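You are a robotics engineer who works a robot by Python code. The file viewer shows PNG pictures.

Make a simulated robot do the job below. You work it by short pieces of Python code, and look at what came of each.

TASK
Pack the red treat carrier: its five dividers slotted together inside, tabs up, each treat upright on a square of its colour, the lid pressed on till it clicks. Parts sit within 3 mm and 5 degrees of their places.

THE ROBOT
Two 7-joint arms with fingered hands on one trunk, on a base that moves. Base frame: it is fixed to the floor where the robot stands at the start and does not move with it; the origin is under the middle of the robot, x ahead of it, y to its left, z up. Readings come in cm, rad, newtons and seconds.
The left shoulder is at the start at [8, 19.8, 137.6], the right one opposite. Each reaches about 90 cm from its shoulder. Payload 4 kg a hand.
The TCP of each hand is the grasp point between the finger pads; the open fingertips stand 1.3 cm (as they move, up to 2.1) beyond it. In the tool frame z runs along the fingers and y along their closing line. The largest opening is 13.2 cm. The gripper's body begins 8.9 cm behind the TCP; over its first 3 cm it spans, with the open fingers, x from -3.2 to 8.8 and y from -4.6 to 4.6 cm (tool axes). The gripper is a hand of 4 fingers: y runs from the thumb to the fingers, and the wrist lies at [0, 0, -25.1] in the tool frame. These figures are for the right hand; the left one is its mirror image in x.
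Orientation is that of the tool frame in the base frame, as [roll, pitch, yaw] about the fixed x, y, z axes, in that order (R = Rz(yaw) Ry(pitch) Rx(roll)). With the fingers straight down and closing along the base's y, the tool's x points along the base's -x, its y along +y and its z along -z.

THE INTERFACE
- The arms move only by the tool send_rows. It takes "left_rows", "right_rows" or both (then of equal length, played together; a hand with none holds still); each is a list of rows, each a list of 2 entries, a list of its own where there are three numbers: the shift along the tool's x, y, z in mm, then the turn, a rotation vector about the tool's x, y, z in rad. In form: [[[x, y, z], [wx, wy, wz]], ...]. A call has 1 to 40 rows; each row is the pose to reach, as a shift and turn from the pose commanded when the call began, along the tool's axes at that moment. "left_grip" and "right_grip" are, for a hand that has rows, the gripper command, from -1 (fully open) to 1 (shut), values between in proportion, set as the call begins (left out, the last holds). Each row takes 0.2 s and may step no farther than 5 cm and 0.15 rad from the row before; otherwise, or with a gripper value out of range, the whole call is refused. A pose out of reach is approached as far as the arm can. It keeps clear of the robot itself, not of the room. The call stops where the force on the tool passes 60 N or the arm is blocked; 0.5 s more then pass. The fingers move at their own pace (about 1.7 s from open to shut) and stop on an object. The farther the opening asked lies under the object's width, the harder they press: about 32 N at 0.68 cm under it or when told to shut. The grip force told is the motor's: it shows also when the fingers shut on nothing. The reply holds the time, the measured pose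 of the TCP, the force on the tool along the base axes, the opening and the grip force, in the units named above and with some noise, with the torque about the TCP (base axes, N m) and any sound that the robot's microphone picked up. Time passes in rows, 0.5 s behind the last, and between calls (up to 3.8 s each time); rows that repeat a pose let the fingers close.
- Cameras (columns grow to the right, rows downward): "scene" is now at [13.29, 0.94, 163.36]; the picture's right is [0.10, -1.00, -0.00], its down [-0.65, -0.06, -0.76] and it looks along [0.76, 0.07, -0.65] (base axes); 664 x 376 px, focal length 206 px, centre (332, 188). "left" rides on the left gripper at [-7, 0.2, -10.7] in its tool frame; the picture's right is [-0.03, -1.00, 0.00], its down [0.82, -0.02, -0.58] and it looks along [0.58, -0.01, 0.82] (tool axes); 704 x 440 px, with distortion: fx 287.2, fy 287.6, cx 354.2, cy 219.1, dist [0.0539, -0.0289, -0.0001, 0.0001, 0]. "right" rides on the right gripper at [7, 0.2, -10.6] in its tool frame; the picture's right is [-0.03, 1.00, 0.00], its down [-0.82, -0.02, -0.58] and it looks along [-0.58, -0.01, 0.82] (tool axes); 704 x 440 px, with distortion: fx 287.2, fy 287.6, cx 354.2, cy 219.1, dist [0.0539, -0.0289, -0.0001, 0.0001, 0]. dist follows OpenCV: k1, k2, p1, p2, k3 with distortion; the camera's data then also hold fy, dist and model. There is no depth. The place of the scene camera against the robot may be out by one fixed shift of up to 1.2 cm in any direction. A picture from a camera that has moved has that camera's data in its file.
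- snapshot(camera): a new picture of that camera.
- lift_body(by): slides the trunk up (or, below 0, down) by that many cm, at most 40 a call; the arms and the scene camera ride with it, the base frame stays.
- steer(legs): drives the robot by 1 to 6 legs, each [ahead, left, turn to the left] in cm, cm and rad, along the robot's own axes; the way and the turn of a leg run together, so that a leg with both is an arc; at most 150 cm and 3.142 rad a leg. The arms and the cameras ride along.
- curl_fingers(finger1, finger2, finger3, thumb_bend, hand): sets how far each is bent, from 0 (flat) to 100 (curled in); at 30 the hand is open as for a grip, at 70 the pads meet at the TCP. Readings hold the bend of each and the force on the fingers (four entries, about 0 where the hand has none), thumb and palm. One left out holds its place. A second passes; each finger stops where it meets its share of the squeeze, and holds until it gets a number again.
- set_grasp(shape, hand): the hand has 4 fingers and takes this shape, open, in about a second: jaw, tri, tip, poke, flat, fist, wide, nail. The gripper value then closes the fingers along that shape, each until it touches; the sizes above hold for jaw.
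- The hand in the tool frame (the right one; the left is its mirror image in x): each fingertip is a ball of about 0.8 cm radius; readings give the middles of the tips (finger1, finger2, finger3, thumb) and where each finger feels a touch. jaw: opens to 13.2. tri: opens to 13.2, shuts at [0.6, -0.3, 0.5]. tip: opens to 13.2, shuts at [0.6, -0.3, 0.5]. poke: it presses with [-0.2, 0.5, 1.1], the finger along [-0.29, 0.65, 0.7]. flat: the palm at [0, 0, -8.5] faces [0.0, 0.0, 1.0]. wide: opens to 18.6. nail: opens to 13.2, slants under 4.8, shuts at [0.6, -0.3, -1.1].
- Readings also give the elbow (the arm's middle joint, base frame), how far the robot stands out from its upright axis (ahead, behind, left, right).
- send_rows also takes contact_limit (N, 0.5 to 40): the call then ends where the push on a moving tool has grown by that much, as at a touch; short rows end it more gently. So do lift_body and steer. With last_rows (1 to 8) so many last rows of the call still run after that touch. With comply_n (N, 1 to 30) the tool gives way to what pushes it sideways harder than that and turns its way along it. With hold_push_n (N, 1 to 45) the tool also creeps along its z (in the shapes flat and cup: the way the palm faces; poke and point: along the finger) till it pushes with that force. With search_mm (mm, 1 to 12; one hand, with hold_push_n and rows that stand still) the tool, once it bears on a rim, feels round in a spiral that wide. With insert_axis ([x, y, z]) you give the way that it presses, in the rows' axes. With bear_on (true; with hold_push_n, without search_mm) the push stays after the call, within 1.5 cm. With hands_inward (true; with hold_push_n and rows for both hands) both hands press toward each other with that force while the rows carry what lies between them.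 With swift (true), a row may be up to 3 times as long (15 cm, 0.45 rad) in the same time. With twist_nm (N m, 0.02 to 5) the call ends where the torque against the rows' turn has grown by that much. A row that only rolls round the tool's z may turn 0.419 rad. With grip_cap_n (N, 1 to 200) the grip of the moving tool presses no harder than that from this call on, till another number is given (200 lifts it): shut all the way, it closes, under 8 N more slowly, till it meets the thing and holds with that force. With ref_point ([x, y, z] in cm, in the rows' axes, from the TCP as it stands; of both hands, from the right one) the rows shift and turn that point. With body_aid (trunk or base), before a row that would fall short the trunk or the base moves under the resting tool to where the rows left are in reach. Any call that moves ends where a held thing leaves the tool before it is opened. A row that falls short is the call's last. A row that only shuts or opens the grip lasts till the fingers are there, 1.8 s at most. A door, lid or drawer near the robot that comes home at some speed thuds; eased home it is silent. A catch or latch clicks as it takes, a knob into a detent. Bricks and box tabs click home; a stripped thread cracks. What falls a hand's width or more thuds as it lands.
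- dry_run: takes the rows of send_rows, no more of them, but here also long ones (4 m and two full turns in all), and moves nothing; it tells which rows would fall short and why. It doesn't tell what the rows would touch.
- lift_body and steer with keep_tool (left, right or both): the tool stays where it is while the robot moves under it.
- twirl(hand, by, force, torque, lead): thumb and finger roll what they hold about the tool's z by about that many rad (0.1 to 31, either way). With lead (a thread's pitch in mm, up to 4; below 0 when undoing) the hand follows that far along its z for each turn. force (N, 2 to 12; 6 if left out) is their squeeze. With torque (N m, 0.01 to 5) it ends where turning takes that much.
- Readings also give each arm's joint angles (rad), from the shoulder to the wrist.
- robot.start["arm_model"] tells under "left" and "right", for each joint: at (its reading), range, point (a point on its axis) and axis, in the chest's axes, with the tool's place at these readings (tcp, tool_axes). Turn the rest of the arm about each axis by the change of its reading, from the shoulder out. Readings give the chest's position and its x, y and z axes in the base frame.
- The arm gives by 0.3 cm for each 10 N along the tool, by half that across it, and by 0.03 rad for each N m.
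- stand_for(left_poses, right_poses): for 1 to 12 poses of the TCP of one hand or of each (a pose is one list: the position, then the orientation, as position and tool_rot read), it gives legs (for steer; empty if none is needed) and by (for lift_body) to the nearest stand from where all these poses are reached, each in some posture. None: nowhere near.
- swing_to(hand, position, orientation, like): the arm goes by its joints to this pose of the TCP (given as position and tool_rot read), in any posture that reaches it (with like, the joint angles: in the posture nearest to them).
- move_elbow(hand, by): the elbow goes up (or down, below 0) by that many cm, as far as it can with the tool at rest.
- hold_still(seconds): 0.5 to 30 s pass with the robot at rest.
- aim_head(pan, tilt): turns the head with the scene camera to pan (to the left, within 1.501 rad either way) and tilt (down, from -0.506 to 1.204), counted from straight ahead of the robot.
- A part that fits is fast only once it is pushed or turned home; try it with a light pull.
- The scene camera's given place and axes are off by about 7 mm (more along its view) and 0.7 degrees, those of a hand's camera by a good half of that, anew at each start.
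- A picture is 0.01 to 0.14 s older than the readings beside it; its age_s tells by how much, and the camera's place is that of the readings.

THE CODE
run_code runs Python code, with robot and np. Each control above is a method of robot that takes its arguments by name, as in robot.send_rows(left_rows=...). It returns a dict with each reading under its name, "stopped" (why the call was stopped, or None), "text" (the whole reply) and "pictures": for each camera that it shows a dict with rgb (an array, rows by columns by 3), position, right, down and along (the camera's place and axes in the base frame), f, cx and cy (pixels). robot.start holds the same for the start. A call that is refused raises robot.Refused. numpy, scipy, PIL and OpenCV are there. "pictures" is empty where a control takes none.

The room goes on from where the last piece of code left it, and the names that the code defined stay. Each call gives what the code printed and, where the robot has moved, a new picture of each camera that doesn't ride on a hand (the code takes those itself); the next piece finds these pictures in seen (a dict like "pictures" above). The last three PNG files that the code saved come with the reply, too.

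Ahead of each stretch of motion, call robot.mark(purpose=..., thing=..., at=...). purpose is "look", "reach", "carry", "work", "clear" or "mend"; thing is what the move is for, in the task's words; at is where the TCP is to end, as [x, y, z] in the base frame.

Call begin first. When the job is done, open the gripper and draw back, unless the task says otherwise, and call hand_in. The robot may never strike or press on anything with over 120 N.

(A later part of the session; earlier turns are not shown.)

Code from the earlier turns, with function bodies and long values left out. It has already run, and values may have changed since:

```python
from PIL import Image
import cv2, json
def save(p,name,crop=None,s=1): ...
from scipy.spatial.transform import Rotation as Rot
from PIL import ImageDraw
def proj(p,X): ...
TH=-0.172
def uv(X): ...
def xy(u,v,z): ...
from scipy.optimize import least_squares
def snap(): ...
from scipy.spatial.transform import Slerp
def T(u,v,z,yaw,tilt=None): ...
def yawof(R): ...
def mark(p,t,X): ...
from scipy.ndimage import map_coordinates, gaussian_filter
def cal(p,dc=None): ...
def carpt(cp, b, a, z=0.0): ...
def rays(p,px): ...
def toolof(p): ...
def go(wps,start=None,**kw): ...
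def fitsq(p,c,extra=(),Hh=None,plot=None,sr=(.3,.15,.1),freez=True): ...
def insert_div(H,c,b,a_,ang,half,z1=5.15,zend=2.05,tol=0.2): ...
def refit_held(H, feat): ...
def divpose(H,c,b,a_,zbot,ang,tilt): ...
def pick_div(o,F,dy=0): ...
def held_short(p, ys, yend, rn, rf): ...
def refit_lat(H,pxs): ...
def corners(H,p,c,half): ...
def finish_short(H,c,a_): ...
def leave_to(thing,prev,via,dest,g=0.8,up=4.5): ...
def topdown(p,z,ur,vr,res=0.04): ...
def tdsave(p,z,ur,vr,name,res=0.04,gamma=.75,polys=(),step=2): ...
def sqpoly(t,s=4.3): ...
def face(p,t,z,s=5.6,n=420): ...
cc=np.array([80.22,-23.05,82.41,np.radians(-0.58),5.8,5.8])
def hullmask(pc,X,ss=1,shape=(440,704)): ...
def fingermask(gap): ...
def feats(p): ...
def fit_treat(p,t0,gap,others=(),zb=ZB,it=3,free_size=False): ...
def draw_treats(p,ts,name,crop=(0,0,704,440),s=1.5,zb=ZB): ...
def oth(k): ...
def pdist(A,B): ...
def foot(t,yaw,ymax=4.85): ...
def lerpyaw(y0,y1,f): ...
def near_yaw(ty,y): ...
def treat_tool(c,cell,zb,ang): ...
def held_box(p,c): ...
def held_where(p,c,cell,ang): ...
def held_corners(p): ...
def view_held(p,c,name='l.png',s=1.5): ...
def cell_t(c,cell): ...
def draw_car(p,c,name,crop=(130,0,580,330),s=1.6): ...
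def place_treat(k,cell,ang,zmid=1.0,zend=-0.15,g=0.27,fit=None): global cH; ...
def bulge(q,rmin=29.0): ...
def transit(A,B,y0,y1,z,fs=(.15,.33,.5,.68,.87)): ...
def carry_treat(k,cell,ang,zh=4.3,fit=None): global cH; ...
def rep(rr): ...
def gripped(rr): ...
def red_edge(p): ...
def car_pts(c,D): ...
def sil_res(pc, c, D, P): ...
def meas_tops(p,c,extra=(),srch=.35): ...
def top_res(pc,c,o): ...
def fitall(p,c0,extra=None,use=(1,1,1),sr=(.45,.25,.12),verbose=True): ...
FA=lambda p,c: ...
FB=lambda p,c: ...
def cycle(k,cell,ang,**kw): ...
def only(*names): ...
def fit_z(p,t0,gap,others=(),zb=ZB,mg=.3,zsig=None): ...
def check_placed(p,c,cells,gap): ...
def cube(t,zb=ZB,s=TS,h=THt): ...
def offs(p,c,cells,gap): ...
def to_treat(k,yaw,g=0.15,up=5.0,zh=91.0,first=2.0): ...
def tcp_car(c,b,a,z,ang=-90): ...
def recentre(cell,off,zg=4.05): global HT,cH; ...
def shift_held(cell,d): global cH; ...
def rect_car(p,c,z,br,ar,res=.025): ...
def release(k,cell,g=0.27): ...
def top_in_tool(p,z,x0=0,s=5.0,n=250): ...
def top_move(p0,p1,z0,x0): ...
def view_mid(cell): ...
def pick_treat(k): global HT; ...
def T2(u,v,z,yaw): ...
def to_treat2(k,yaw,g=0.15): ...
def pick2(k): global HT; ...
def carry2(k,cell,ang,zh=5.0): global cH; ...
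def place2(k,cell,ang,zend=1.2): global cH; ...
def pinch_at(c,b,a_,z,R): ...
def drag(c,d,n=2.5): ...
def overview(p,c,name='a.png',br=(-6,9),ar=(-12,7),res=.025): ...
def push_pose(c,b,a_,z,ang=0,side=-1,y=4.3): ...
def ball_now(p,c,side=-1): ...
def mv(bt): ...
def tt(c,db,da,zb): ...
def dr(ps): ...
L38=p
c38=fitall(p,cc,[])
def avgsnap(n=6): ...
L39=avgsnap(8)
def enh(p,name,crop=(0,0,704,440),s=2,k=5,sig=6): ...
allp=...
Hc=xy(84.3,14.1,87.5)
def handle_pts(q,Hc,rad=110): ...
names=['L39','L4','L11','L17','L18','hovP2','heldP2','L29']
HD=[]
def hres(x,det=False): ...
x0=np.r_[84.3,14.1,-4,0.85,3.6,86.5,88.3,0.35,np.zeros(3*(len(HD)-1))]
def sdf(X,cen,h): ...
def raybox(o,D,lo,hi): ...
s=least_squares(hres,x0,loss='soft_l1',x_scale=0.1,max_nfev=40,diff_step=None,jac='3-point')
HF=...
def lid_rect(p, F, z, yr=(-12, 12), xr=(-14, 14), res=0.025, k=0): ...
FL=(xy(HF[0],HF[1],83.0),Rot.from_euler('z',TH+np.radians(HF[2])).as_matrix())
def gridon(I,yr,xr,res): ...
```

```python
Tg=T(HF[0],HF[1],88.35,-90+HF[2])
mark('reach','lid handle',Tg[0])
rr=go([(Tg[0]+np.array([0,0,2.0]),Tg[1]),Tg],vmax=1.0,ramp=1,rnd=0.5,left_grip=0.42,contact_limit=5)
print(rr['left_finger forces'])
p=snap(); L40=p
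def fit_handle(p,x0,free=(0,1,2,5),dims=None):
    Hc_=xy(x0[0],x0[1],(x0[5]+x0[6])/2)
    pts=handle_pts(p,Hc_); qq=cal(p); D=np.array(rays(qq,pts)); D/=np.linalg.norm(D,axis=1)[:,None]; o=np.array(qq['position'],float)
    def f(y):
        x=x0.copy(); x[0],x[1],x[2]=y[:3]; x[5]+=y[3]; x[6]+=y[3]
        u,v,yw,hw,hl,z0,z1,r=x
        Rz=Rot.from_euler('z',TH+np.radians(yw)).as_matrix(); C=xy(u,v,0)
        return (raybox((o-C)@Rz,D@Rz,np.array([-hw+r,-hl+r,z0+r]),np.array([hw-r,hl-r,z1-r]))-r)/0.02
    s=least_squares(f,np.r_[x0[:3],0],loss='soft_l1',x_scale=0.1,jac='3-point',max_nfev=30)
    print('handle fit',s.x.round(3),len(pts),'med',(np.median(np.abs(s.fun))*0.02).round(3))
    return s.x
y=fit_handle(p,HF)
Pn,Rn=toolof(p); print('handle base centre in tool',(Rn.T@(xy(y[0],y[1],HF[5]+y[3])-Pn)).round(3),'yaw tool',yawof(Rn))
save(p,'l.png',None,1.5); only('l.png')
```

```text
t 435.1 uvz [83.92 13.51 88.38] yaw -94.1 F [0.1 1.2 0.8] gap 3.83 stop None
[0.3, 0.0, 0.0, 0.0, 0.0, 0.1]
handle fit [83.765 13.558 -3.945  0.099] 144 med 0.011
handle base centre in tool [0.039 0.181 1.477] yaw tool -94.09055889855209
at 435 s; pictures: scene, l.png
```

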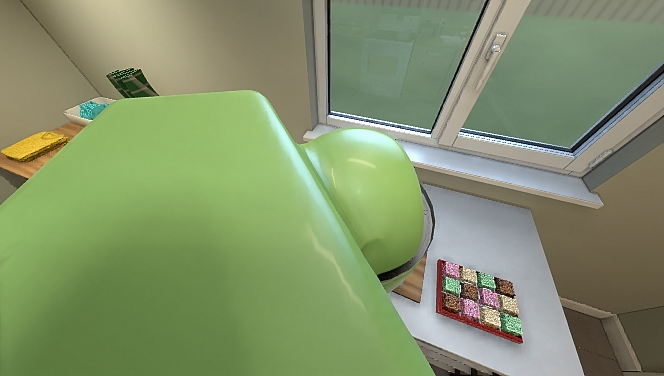

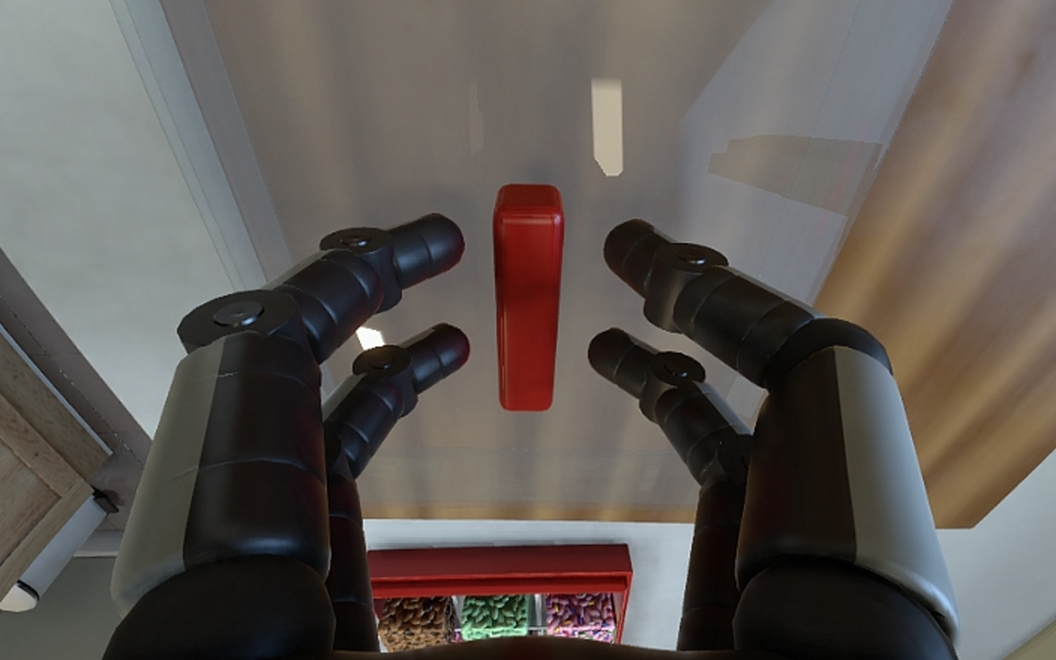

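```python
rr=robot.send_rows(left_rows=[[[0.3,1.7,0.6],[0,0,0]]]*1,left_grip=0.62); rep(rr)
rr=robot.send_rows(left_rows=[[[0,0,0],[0,0,0]]]*2,left_grip=1,grip_cap_n=22); rep(rr)
print(rr['left_finger forces'],rr['left_fingertips'],rr['left_grip_force'],rr['left_wrist_torque'])
p=snap(); L41=p
Pn,Rn=toolof(p)
save(p,'l.png',None,1.5); only('l.png')
```

```text
t 435.9 uvz [83.62 13.51 88.23] yaw -94.1 F [ 0.   0.  -0.9] gap 2.45 stop None
t 436.7 uvz [83.63 13.51 88.2 ] yaw -94.1 F [-0.7  0.5  0.1] gap 2.01 stop None
[17.0, 17.2, 17.5, 0.0, 16.8, 0.0] [[-1.84, 1.36, 0.35], [1.86, 1.32, 0.27], [1.78, -1.52, 0.43], [-1.8, -1.53, 0.3]] 22.2 [0.01, -0.01, 0.04]
at 437 s; pictures: scene, l.png
```

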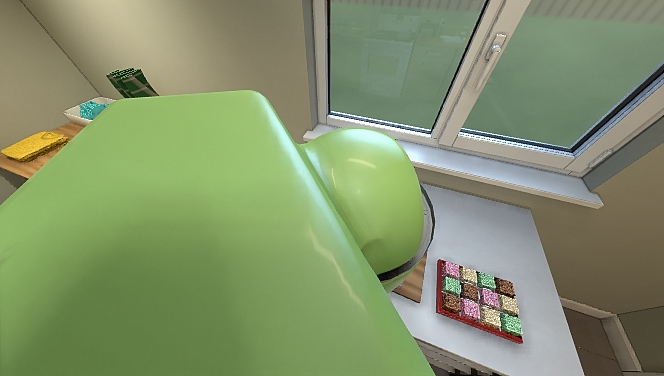

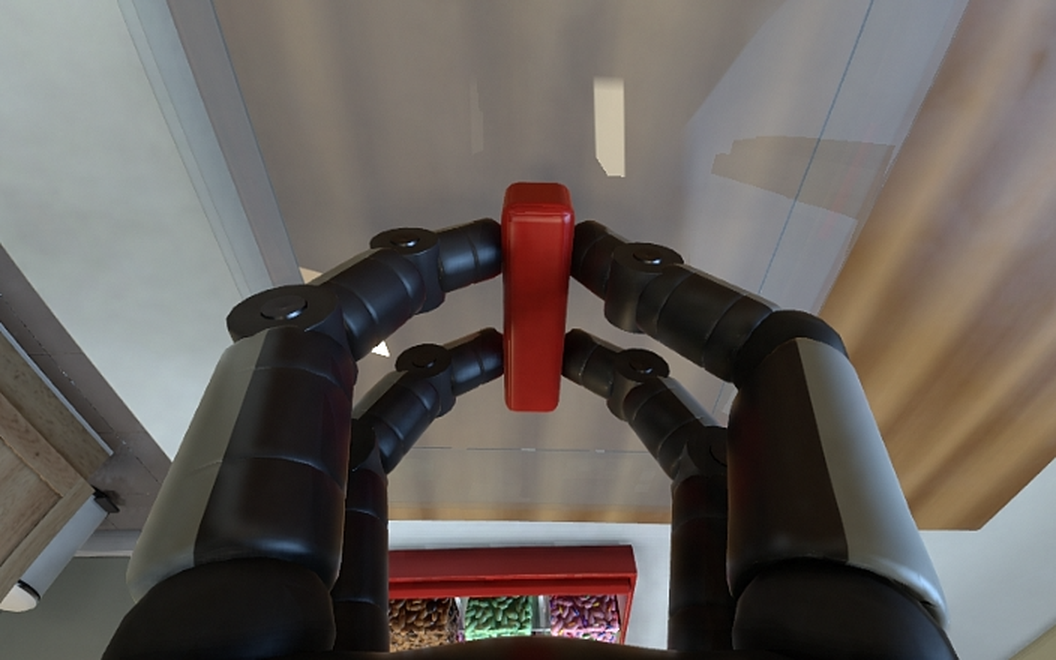

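```python
y=fit_handle(L41,HF)
F41=(xy(y[0],y[1],83.0+y[3]),Rot.from_euler('z',TH+np.radians(y[2])).as_matrix())
def strip(p,F,z,br,ar,res=0.02):
    I=np.array(lid_rect(p,F,z,br,ar,res)).astype(float)
    return I
rows=[]
for p_,F_ in ((L39,FL),(L41,F41)):
    print('cam in lid',((np.array(cal(p_)['position'])-F_[0])@F_[1]).round(2))
W=Image.new('RGB',(1400,900))
for j,(p_,F_) in enumerate(((L39,FL),(L41,F41))):
    for i,br in enumerate(((-14,-7),(7,14))):
        I=lid_rect(p_,F_,0,br,(1,5.5),0.01,k=4); gridon(I,br,(1,5.5),0.01); W.paste(I,(700*i,450*j))
W.save('a.png')
W=Image.new('RGB',(1400,900))
for j,(p_,F_) in enumerate(((L39,FL),(L41,F41))):
    I=lid_rect(p_,F_,0,(-7,7),(-20,-11),0.02,k=4); gridon(I,(-7,7),(-20,-11),0.02); W.paste(I,(700*j,0))
    I=lid_rect(p_,F_,3.7,(-7,7),(-15,-6),0.02,k=4); gridon(I,(-7,7),(-15,-6),0.02); W.paste(I,(700*j,450))
W.save('b.png'); only('a.png','b.png')
```

```text
handle fit [83.834 13.521 -4.455  0.073] 122 med 0.013
cam in lid [ 0.44  7.78 20.96]
cam in lid [-0.24  6.92 15.62]
at 437 s; pictures: a.png, b.png
```

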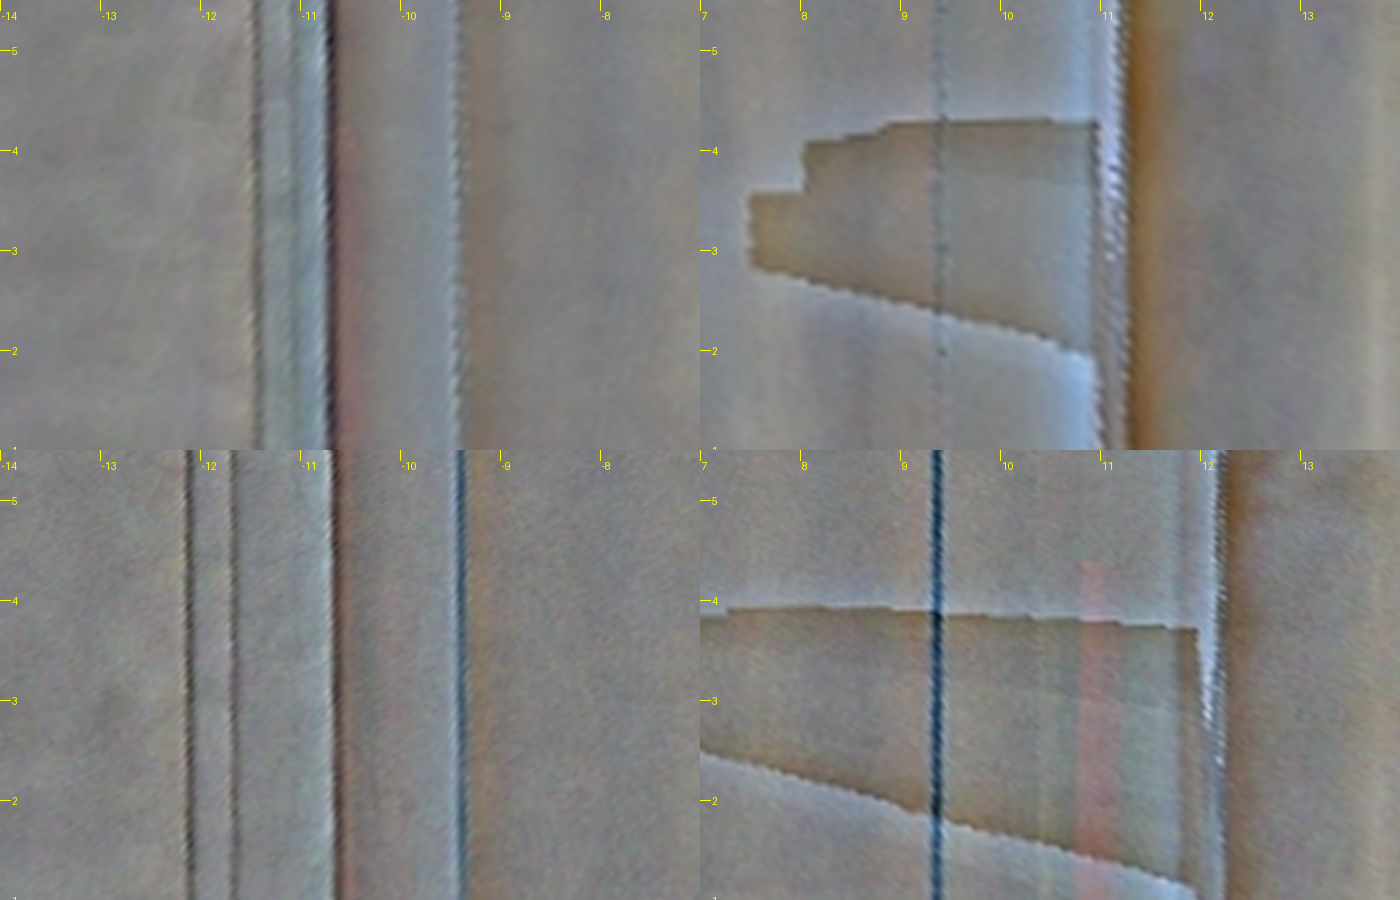

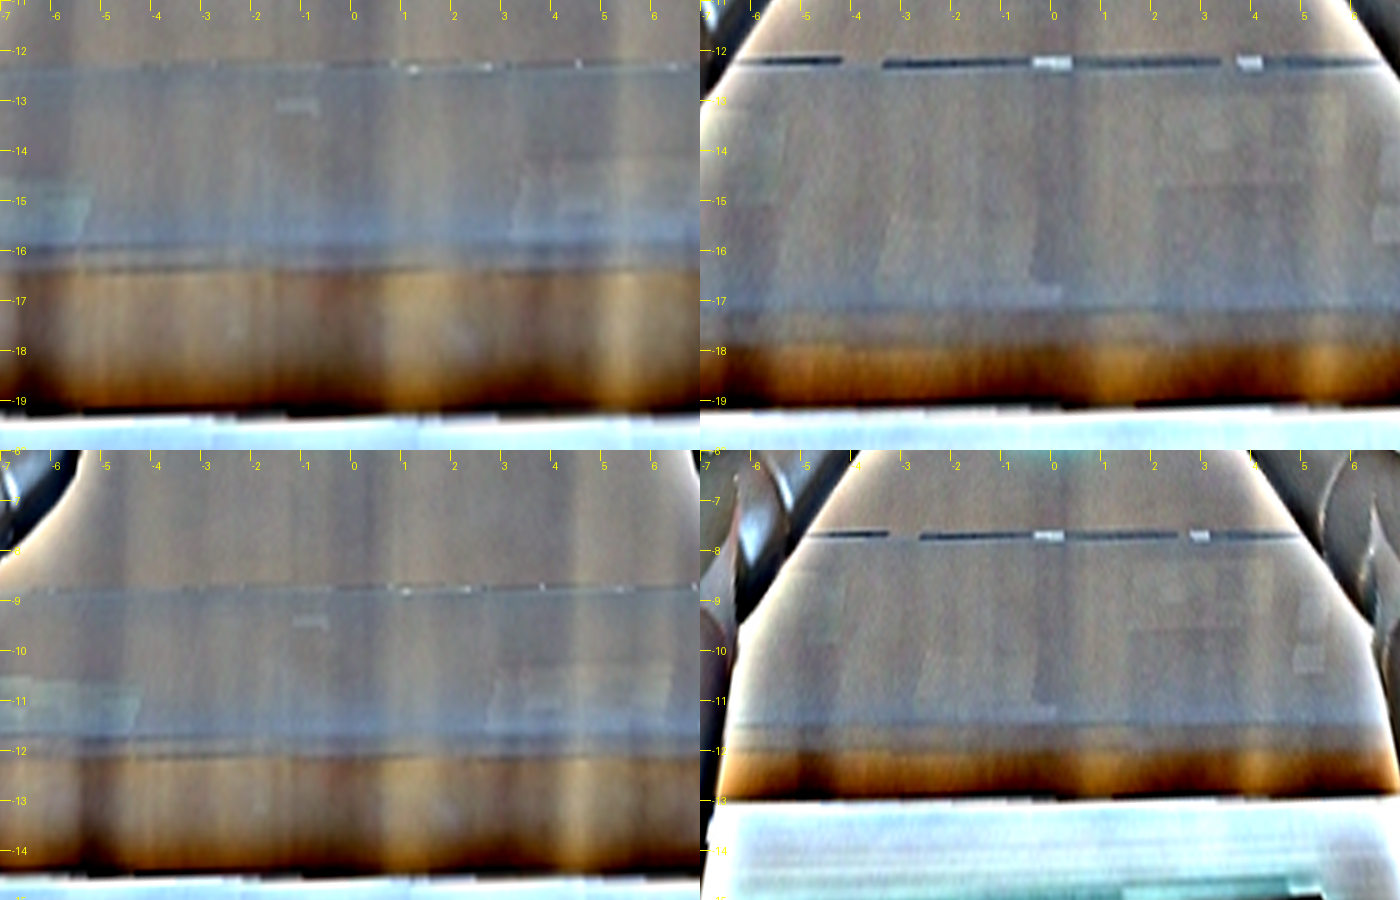

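```python
Pn,Rn=toolof(L41)
o41=F41[0]+F41[1]@np.array([-0.015,0.03,0]); R41=F41[1]@Rot.from_euler('z',np.radians(-0.05)).as_matrix()
HL=(Rn.T@(o41-Pn),Rn.T@R41); print(HL)
def carF(c,b,a,z): return carpt(c,b,a,z),Rot.from_euler('z',TH+c[3]).as_matrix()
def lid_tool(c,z,b=0,a=0):
    o,F=carF(c,b,a,z); Rt=F@HL[1].T; return o-Rt@HL[0],Rt
print(carpt(cc,1,0,0)-carpt(cc,0,0,0), carF(cc,0,0,0)[1][:,0])
Pt,Rt=lid_tool(cc,6.0); print(uv(Pt),yawof(Rt))
up=np.array([0,0,1.])
def Rmix(f): return Slerp([0,1],Rot.from_matrix([Rn,Rt]))(f).as_matrix()
wps=[(Pn+2.2*up,Rn),(xy(83.8,10.5,93.2),Rmix(0.1)),(xy(83.3,2,94.9),Rmix(0.35)),(xy(81,-16,94.9),Rmix(0.9)),(Pt+0.7*up,Rt),(Pt,Rt)]
dr(wps+[lid_tool(cc,1.0)])
```

```text
(array([-0.069, -0.015,  5.081]), array([[ 0.005, -1.   , -0.003],
       [-1.   , -0.005, -0.001],
       [ 0.001,  0.003, -1.   ]]))
[ 0.983 -0.181  0.   ] [ 0.983 -0.181 -0.   ]
[ 80.199 -23.133  93.511] -90.3050669095922
every row is in reach
at 437 s; pictures: scene
```

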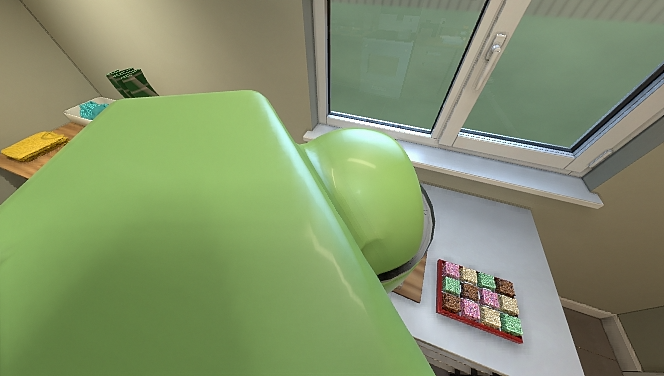

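```python
mark('carry','lid onto the carrier',lid_tool(cc,1.4)[0])
rr=go(wps,vmax=2.6,wmax=0.1,ramp=2.5,rnd=0.7)
print(rr['left_finger forces'],rr['left_fingertips'],rr['left_wrist_torque'])
p=snap(); L42=p
save(p,'l.png',None,2); enh(p,'a.png',(0,0,704,440),2,k=4); only('l.png','a.png')
```

```text
t 441.0 uvz [ 79.87 -23.2   93.73] yaw -90.8 F [-0.   0.2 -0.8] gap 2.0 stop None
[16.9, 17.0, 17.3, 0.0, 16.5, 0.0] [[-1.84, 1.36, 0.35], [1.86, 1.32, 0.27], [1.78, -1.52, 0.43], [-1.8, -1.53, 0.3]] [0.02, 0.03, 0.01]
at 441 s; pictures: scene, l.png, a.png
```

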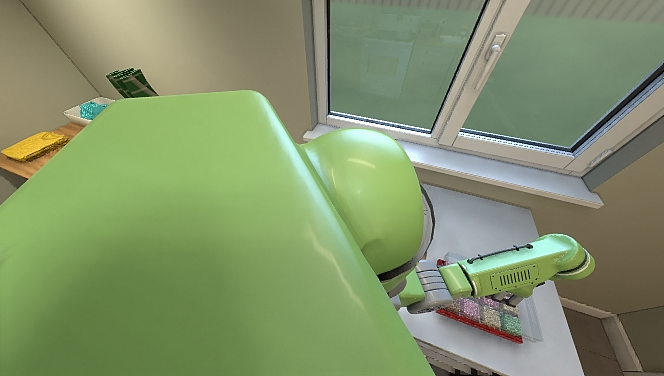

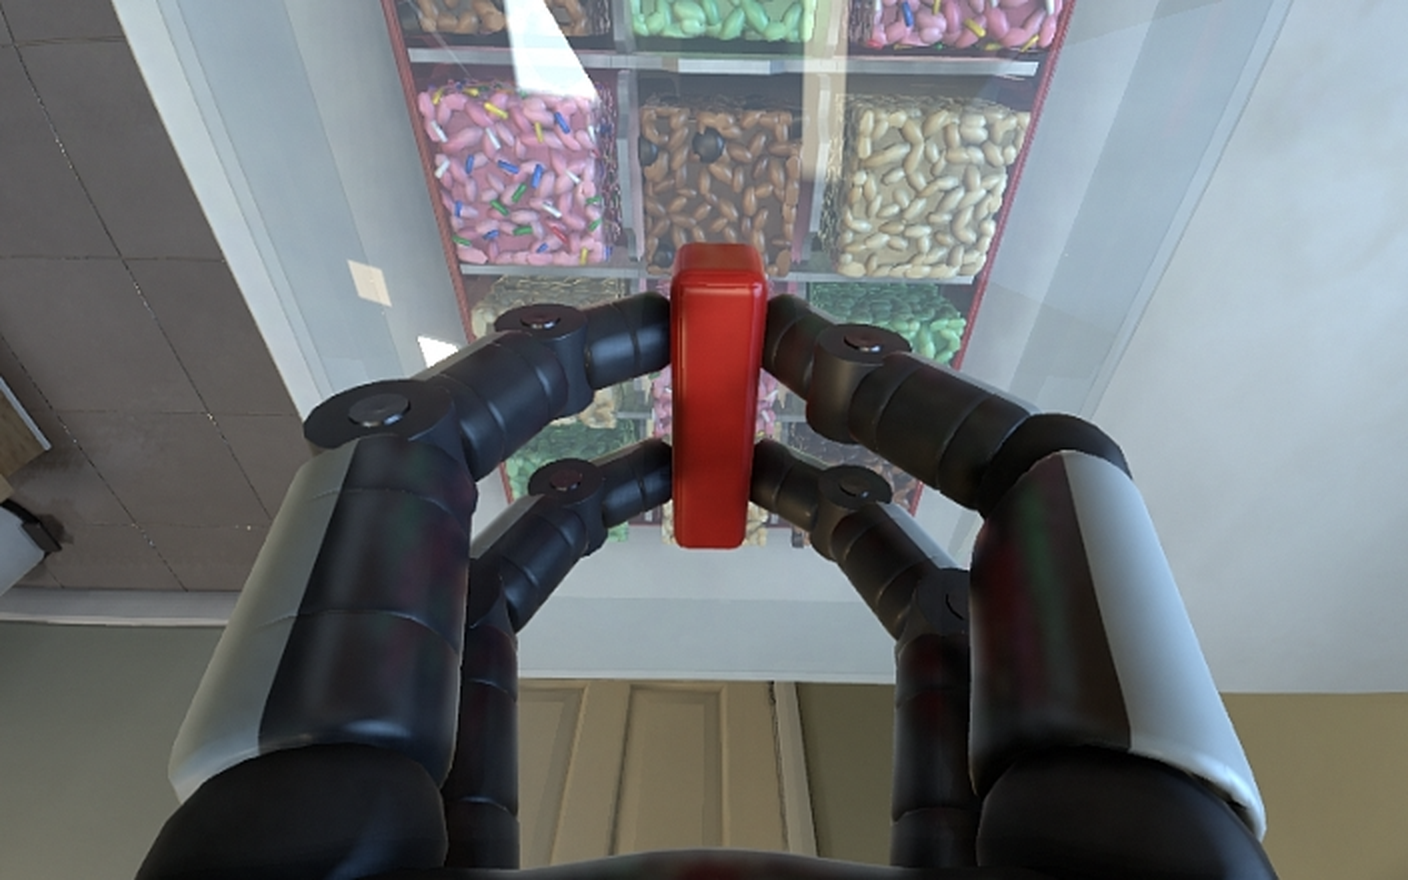

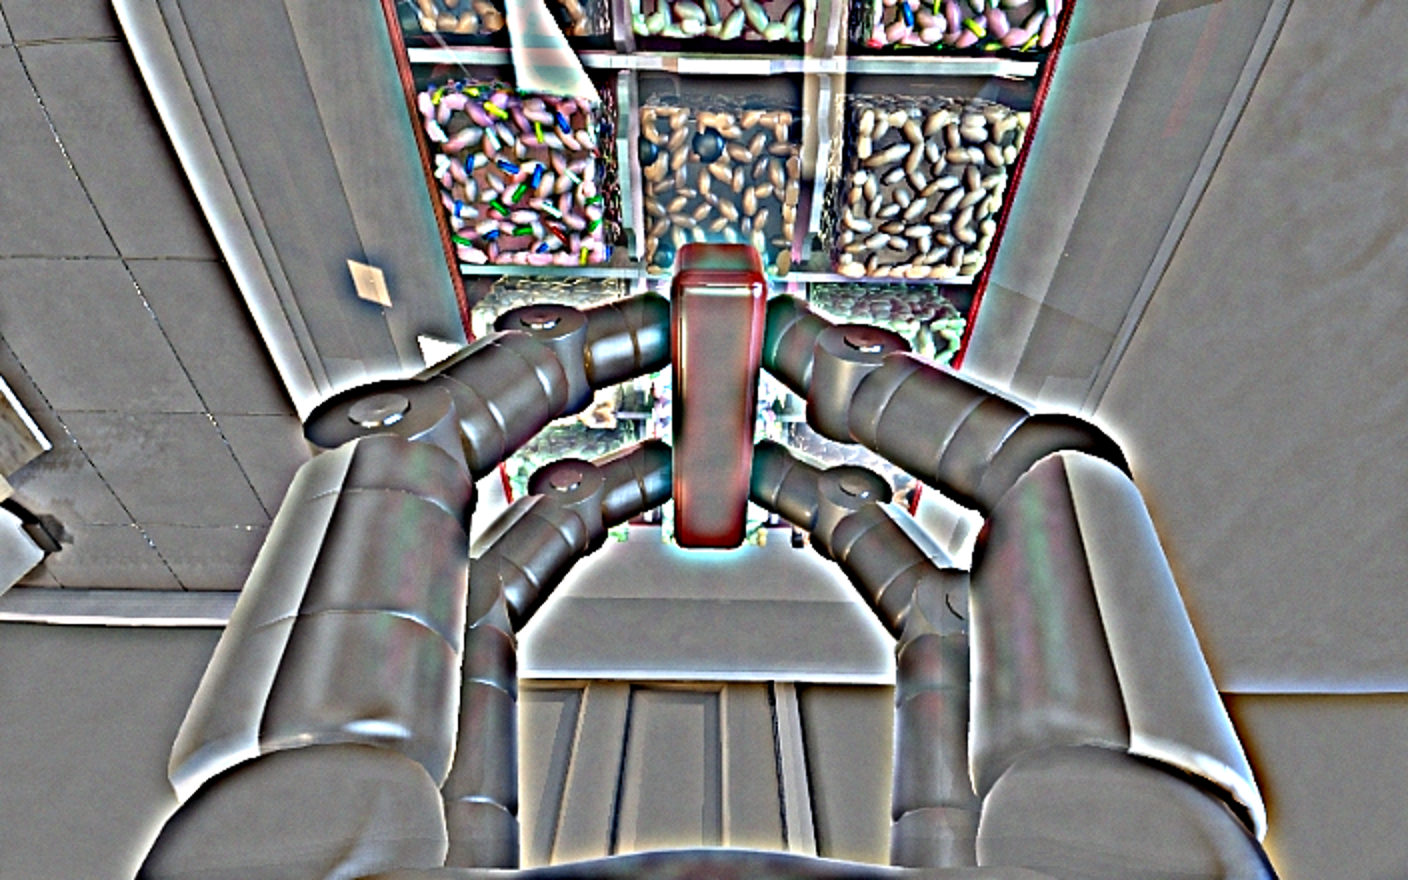

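```python
def lid_now(p):
    Pn,Rn=toolof(p); return Pn+Rn@HL[0],Rn@HL[1]
def lid_vs(p,c):
    o,F=lid_now(p); oc,Fc=carF(c,0,0,0)
    e=Fc.T@(o-oc); r=np.degrees(Rot.from_matrix(Fc.T@F).as_rotvec())
    print('   lid vs carrier b,a,z',e.round(3),'rot',r.round(2)); return e,r
c=fitall(p,cc,[]); lid_vs(p,c)
def car_check(p,c,name='a.png'):
    W=Image.new('RGB',(1400,1000))
    I=lid_rect(p,carF(c,0,0,0),2.25,(-11,11),(-13,8),0.022); d=ImageDraw.Draw(I)
    f=lambda b,a:((b+11)/0.022,(8-a)/0.022)
    for b in (-2.9,2.9):
        for a in np.arange(-12,8,1.0): d.line([f(b,a),f(b,a+0.3)],fill=(0,0,255))
    for a in (-5.8,0,5.8):
        for b in np.arange(-9,9,1.0): d.line([f(b,a),f(b+0.3,a)],fill=(0,0,255))
    W.paste(I,(0,0))
    for i,br in enumerate(((-11.5,-7.5),(7.5,11.5))):
        I=lid_rect(p,carF(c,0,0,0),1.38,br,(1,6),0.01); gridon(I,br,(1,6),0.01); d=ImageDraw.Draw(I)
        x=((-9.52,9.52)[i]-br[0])/0.01
        for yy in range(0,500,50): d.line([x,yy,x,yy+15],fill=(0,0,255))
        W.paste(I,(1000,500*i))
    W.save(name)
car_check(p,c)
def lid_check(p,name='b.png',k=4):
    F_=lid_now(p); W=Image.new('RGB',(1400,900))
    for i,br in enumerate(((-14,-7),(7,14))):
        I=lid_rect(p,F_,0,br,(1,5.5),0.01,k=k); gridon(I,br,(1,5.5),0.01); W.paste(I,(700*i,0))
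    I=lid_rect(p,F_,0,(-7,7),(-15,-10.5),0.01,k=k); gridon(I,(-7,7),(-15,-10.5),0.01); W.paste(I,(0,450)); W.save(name)
lid_check(p); only('a.png','b.png')
```

```text
fit sq 2 rim 3 tops 8 cp [ 79.8  -22.89  82.59] yaw -0.44
   lid vs carrier b,a,z [ 0.147 -0.19   5.971] rot [-0.14  0.24 -0.39]
at 441 s; pictures: a.png, b.png
```

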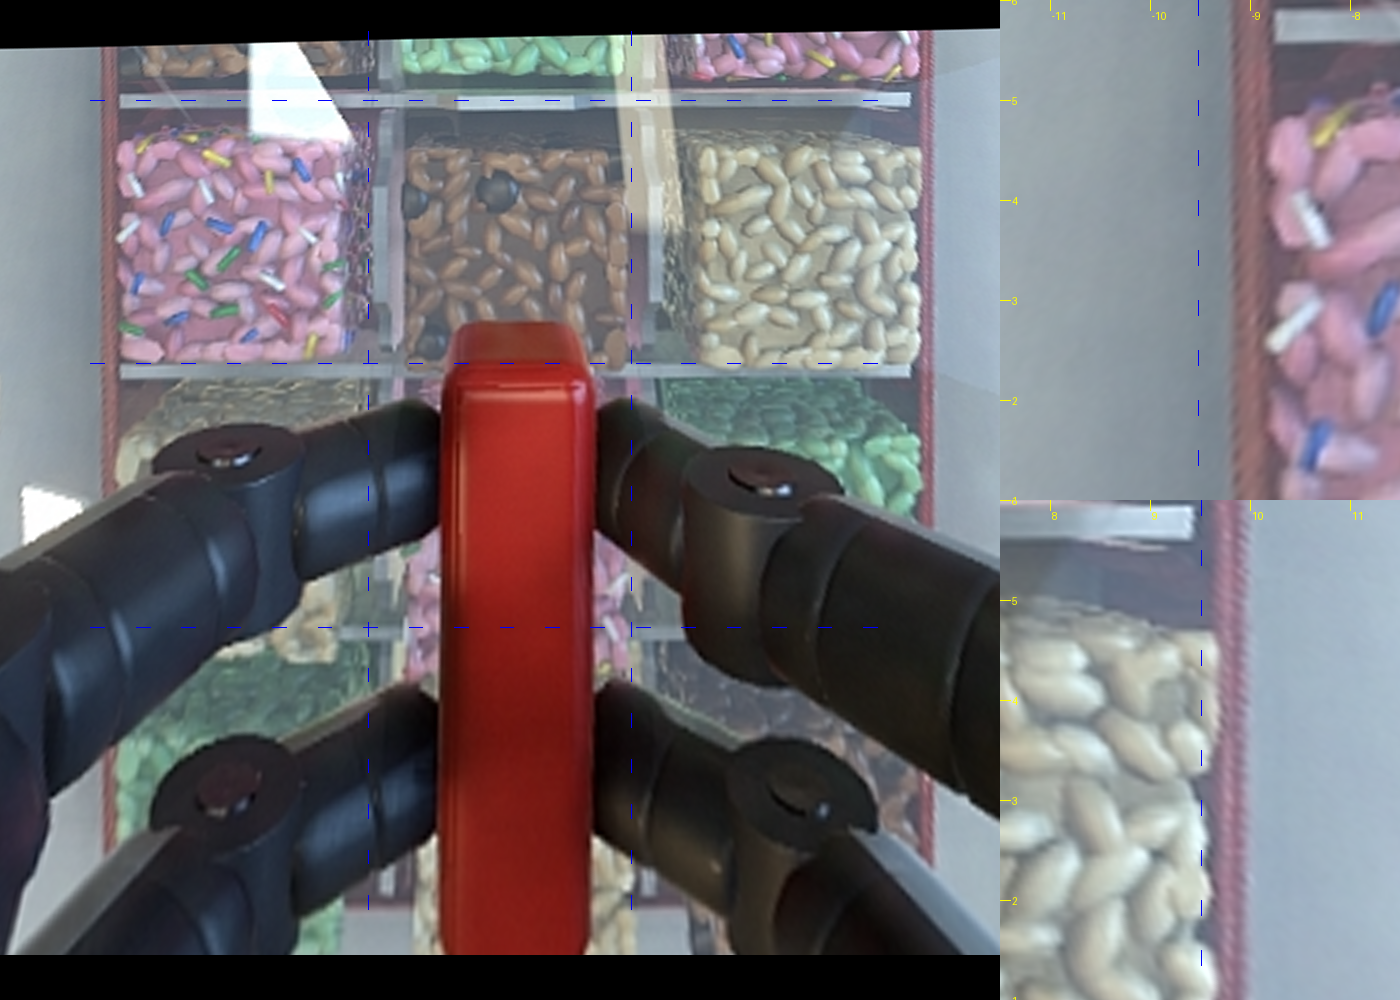

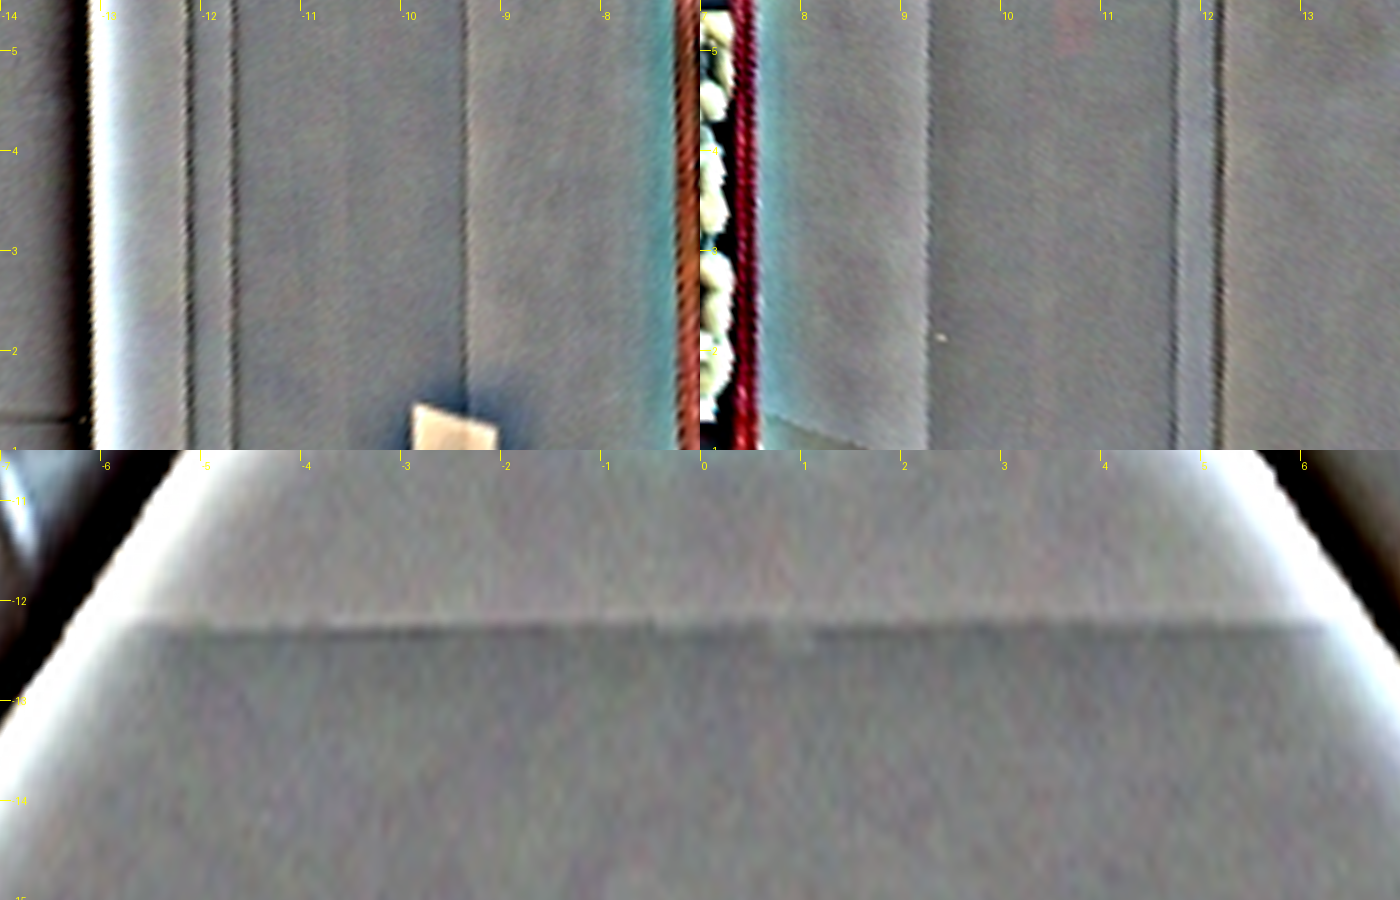

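```python
ZT=4.2
def patch(p,c,b0,a0,h,res=0.03,z=ZT):
    I=np.array(lid_rect(p,carF(c,0,0,0),z,(b0-h,b0+h),(a0-h,a0+h),res)).astype(np.float32)
    g=I.mean(2); return cv2.GaussianBlur(g,(0,0),1.5)-cv2.GaussianBlur(g,(0,0),9)
def ncc_pts(p,c,ref,cref,cells,res=0.03):
    out=[]
    for (bi,ai) in cells:
        for db in (-0.9,0.9):
            for da_ in (-0.9,0.9):
                b0,a0=bi*5.8+db,ai*5.8+da_
                t=patch(ref,cref,b0,a0,0.9); s_=patch(p,c,b0,a0,1.65)
                if t.std()<2 or s_.std()<1: continue
                m=cv2.matchTemplate(s_,t,cv2.TM_CCOEFF_NORMED); _,mx,_,loc=cv2.minMaxLoc(m)
                x,y=loc
                if mx<0.7 or not(0<x<m.shape[1]-1 and 0<y<m.shape[0]-1): continue
                sx=x+0.5*(m[y,x-1]-m[y,x+1])/(m[y,x-1]-2*m[y,x]+m[y,x+1]); sy=y+0.5*(m[y-1,x]-m[y+1,x])/(m[y-1,x]-2*m[y,x]+m[y+1,x])
                eb=(sx-25)*res; ea=-(sy-25)*res
                px=np.ravel(proj(cal(p),carpt(c,b0+eb,a0+ea,ZT)))
                out.append((b0,a0,px[0],px[1],mx,eb,ea))
    return np.array(out)
def flange_pts(p,c):
    out=[]; qq=cal(p); im=p['rgb'].astype(np.float32); red=im[...,0]-0.5*(im[...,1]+im[...,2])
    for sgn in (-1,1):
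        for a in np.arange(-10.5,7.1,0.5):
            bs=sgn*np.arange(8.9,10.4,0.02)
            px=np.array(proj(qq,np.array([carpt(c,b,a,1.38) for b in bs])))
            if px[:,1].min()<3: continue
            v=map_coordinates(red,[px[:,1],px[:,0]],order=1); gq=map_coordinates(im[...,1],[px[:,1],px[:,0]],order=1)
            if gq[-1]<105 or v.max()<20: continue
            i0=np.where(v>0.6*v.max())[0][-1]; ins=gq[max(0,i0-8):i0+1].min(); 
            if i0+14>=len(bs): continue
            mid=(ins+gq[i0+14])/2; j=np.where((gq[:-1]<mid)&(gq[1:]>=mid))[0]; j=j[(j>i0-8)&(j<i0+14)]
            if len(j)==0: continue
            j=j[-1]; f=(mid-gq[j])/(gq[j+1]-gq[j]); out.append((sgn,a,bs[j]+f*(bs[j+1]-bs[j]),*(px[j]+f*(px[j+1]-px[j]))))
    return np.array(out)
cells=[(b,a) for b in (-1,0,1) for a in (1.5,0.5,-0.5,-1.5)]
def fit_thru(p,c0,ref=None,cref=None,verbose=True):
    ref=L38 if ref is None else ref; cref=c38 if cref is None else cref
    c=c0.copy(); qq=cal(p); o=np.array(qq['position'],float)
    for it in range(2):
        M=ncc_pts(p,c,ref,cref,cells); D=np.array(rays(qq,M[:,2:4]))
        def f(y):
            c_=c.copy(); c_[:4]=y; oc,Fc=carF(c_,0,0,0); oo=(o-oc)@Fc; dd=D@Fc
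            X=oo+((ZT-oo[2])/dd[:,2])[:,None]*dd
            return (X[:,:2]-M[:,:2]).ravel()
        s=least_squares(f,c[:4],loss='soft_l1',f_scale=0.03,x_scale=[1,1,1,0.1]); c[:4]=s.x
    if verbose: print('   ncc n',len(M),'rms',np.std(s.fun).round(3),'c',c[:3].round(2),'yaw %.2f'%np.degrees(c[3]))
    Fp=flange_pts(p,c)
    if verbose:
        for sgn in (-1,1):
            q=Fp[Fp[:,0]==sgn]
            if len(q)>3: k=np.polyfit(q[:,1],q[:,2],1); print('   flange',sgn,len(q),'b(a=3) %.3f slope %.2f deg'%(np.polyval(k,3),np.degrees(k[0])),'a range',q[:,1].min(),q[:,1].max())
    return c
Fp=flange_pts(L38,c38)
for sgn in (-1,1):
    q=Fp[Fp[:,0]==sgn]; k=np.polyfit(q[:,1],q[:,2],1); print('ref flange',sgn,len(q),'b(a=3) %.3f slope %.2f deg'%(np.polyval(k,3),np.degrees(k[0])))
c=fit_thru(L42,cc); lid_vs(L42,c); car_check(L42,c); only('a.png')
```

```text
ref flange -1 36 b(a=3) -9.507 slope -0.01 deg
ref flange 1 36 b(a=3) 9.519 slope 0.07 deg
   ncc n 11 rms 0.009 c [ 80.19 -23.01  82.64] yaw -0.34
   flange -1 22 b(a=3) -9.545 slope -0.05 deg a range -10.5 6.5
   flange 1 20 b(a=3) 9.531 slope 0.03 deg a range -10.5 7.0
   lid vs carrier b,a,z [-0.244 -0.068  5.918] rot [-0.14  0.24 -0.5 ]
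at 441 s; pictures: a.png
```

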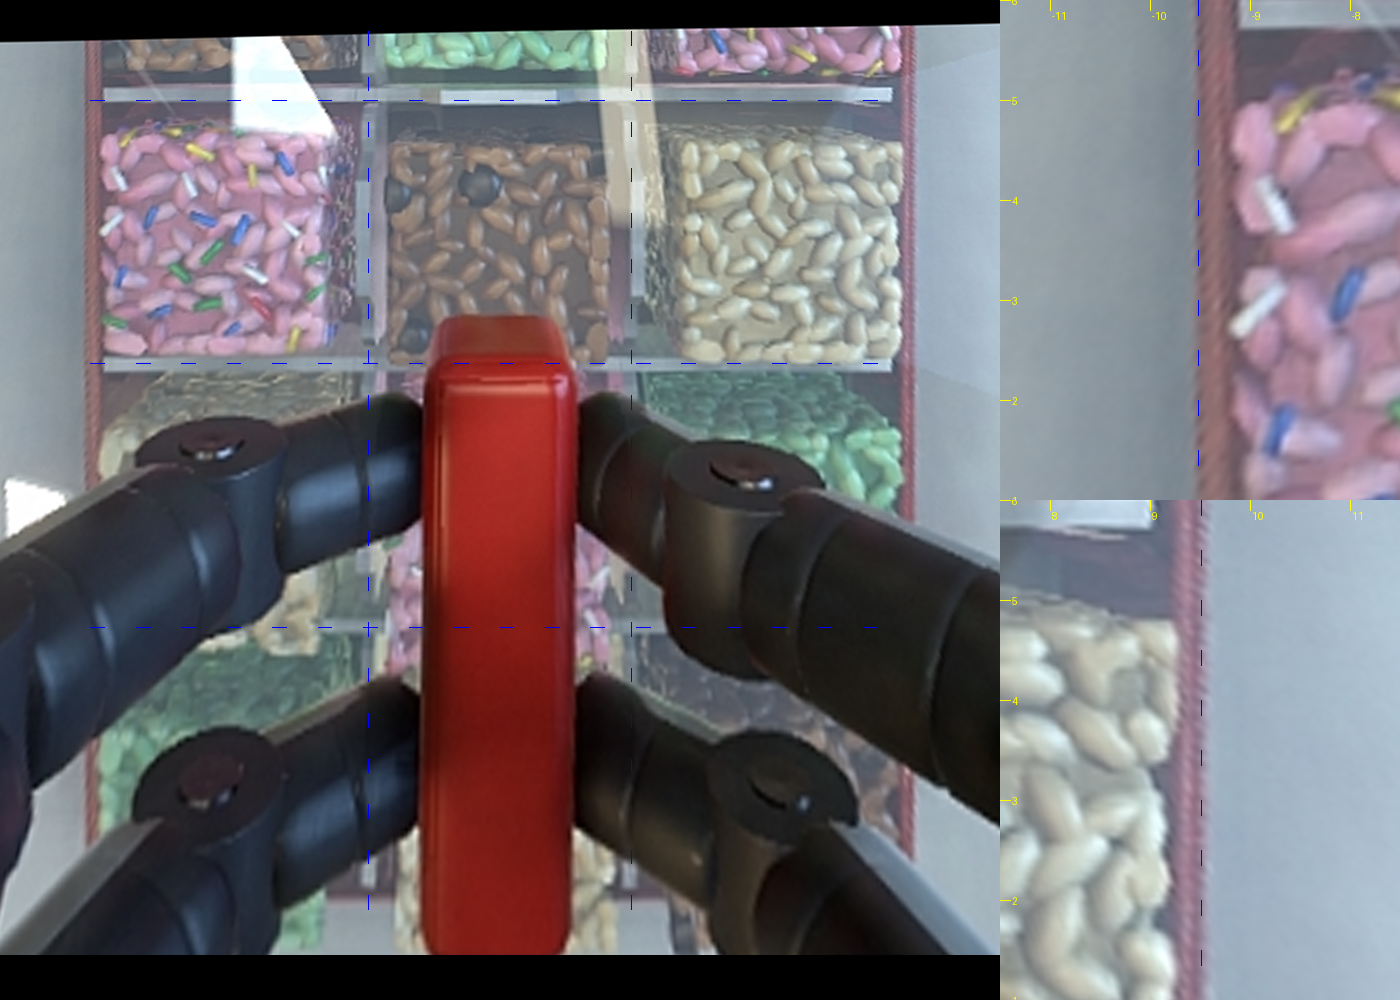

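```python
rr=go([lid_tool(c,4.8),lid_tool(c,3.1)],vmax=0.7,ramp=1,rnd=0.4,contact_limit=4)
p=snap(); L43=p
c=fit_thru(p,c); lid_vs(p,c); car_check(p,c); lid_check(p); only('a.png','b.png')
```

```text
t 442.8 uvz [ 80.19 -23.02  90.84] yaw -89.7 F [-0.5 -0.3 -1.7] gap 2.0 stop None
   ncc n 12 rms 0.009 c [ 80.2  -23.09  82.44] yaw -0.42
   flange -1 18 b(a=3) -9.556 slope -0.02 deg a range -2.5 6.5
   flange 1 8 b(a=3) 9.571 slope 0.16 deg a range -9.0 7.0
   lid vs carrier b,a,z [0.036 0.015 3.13 ] rot [ 0.31 -0.15  0.47]
at 443 s; pictures: scene, a.png, b.png
```

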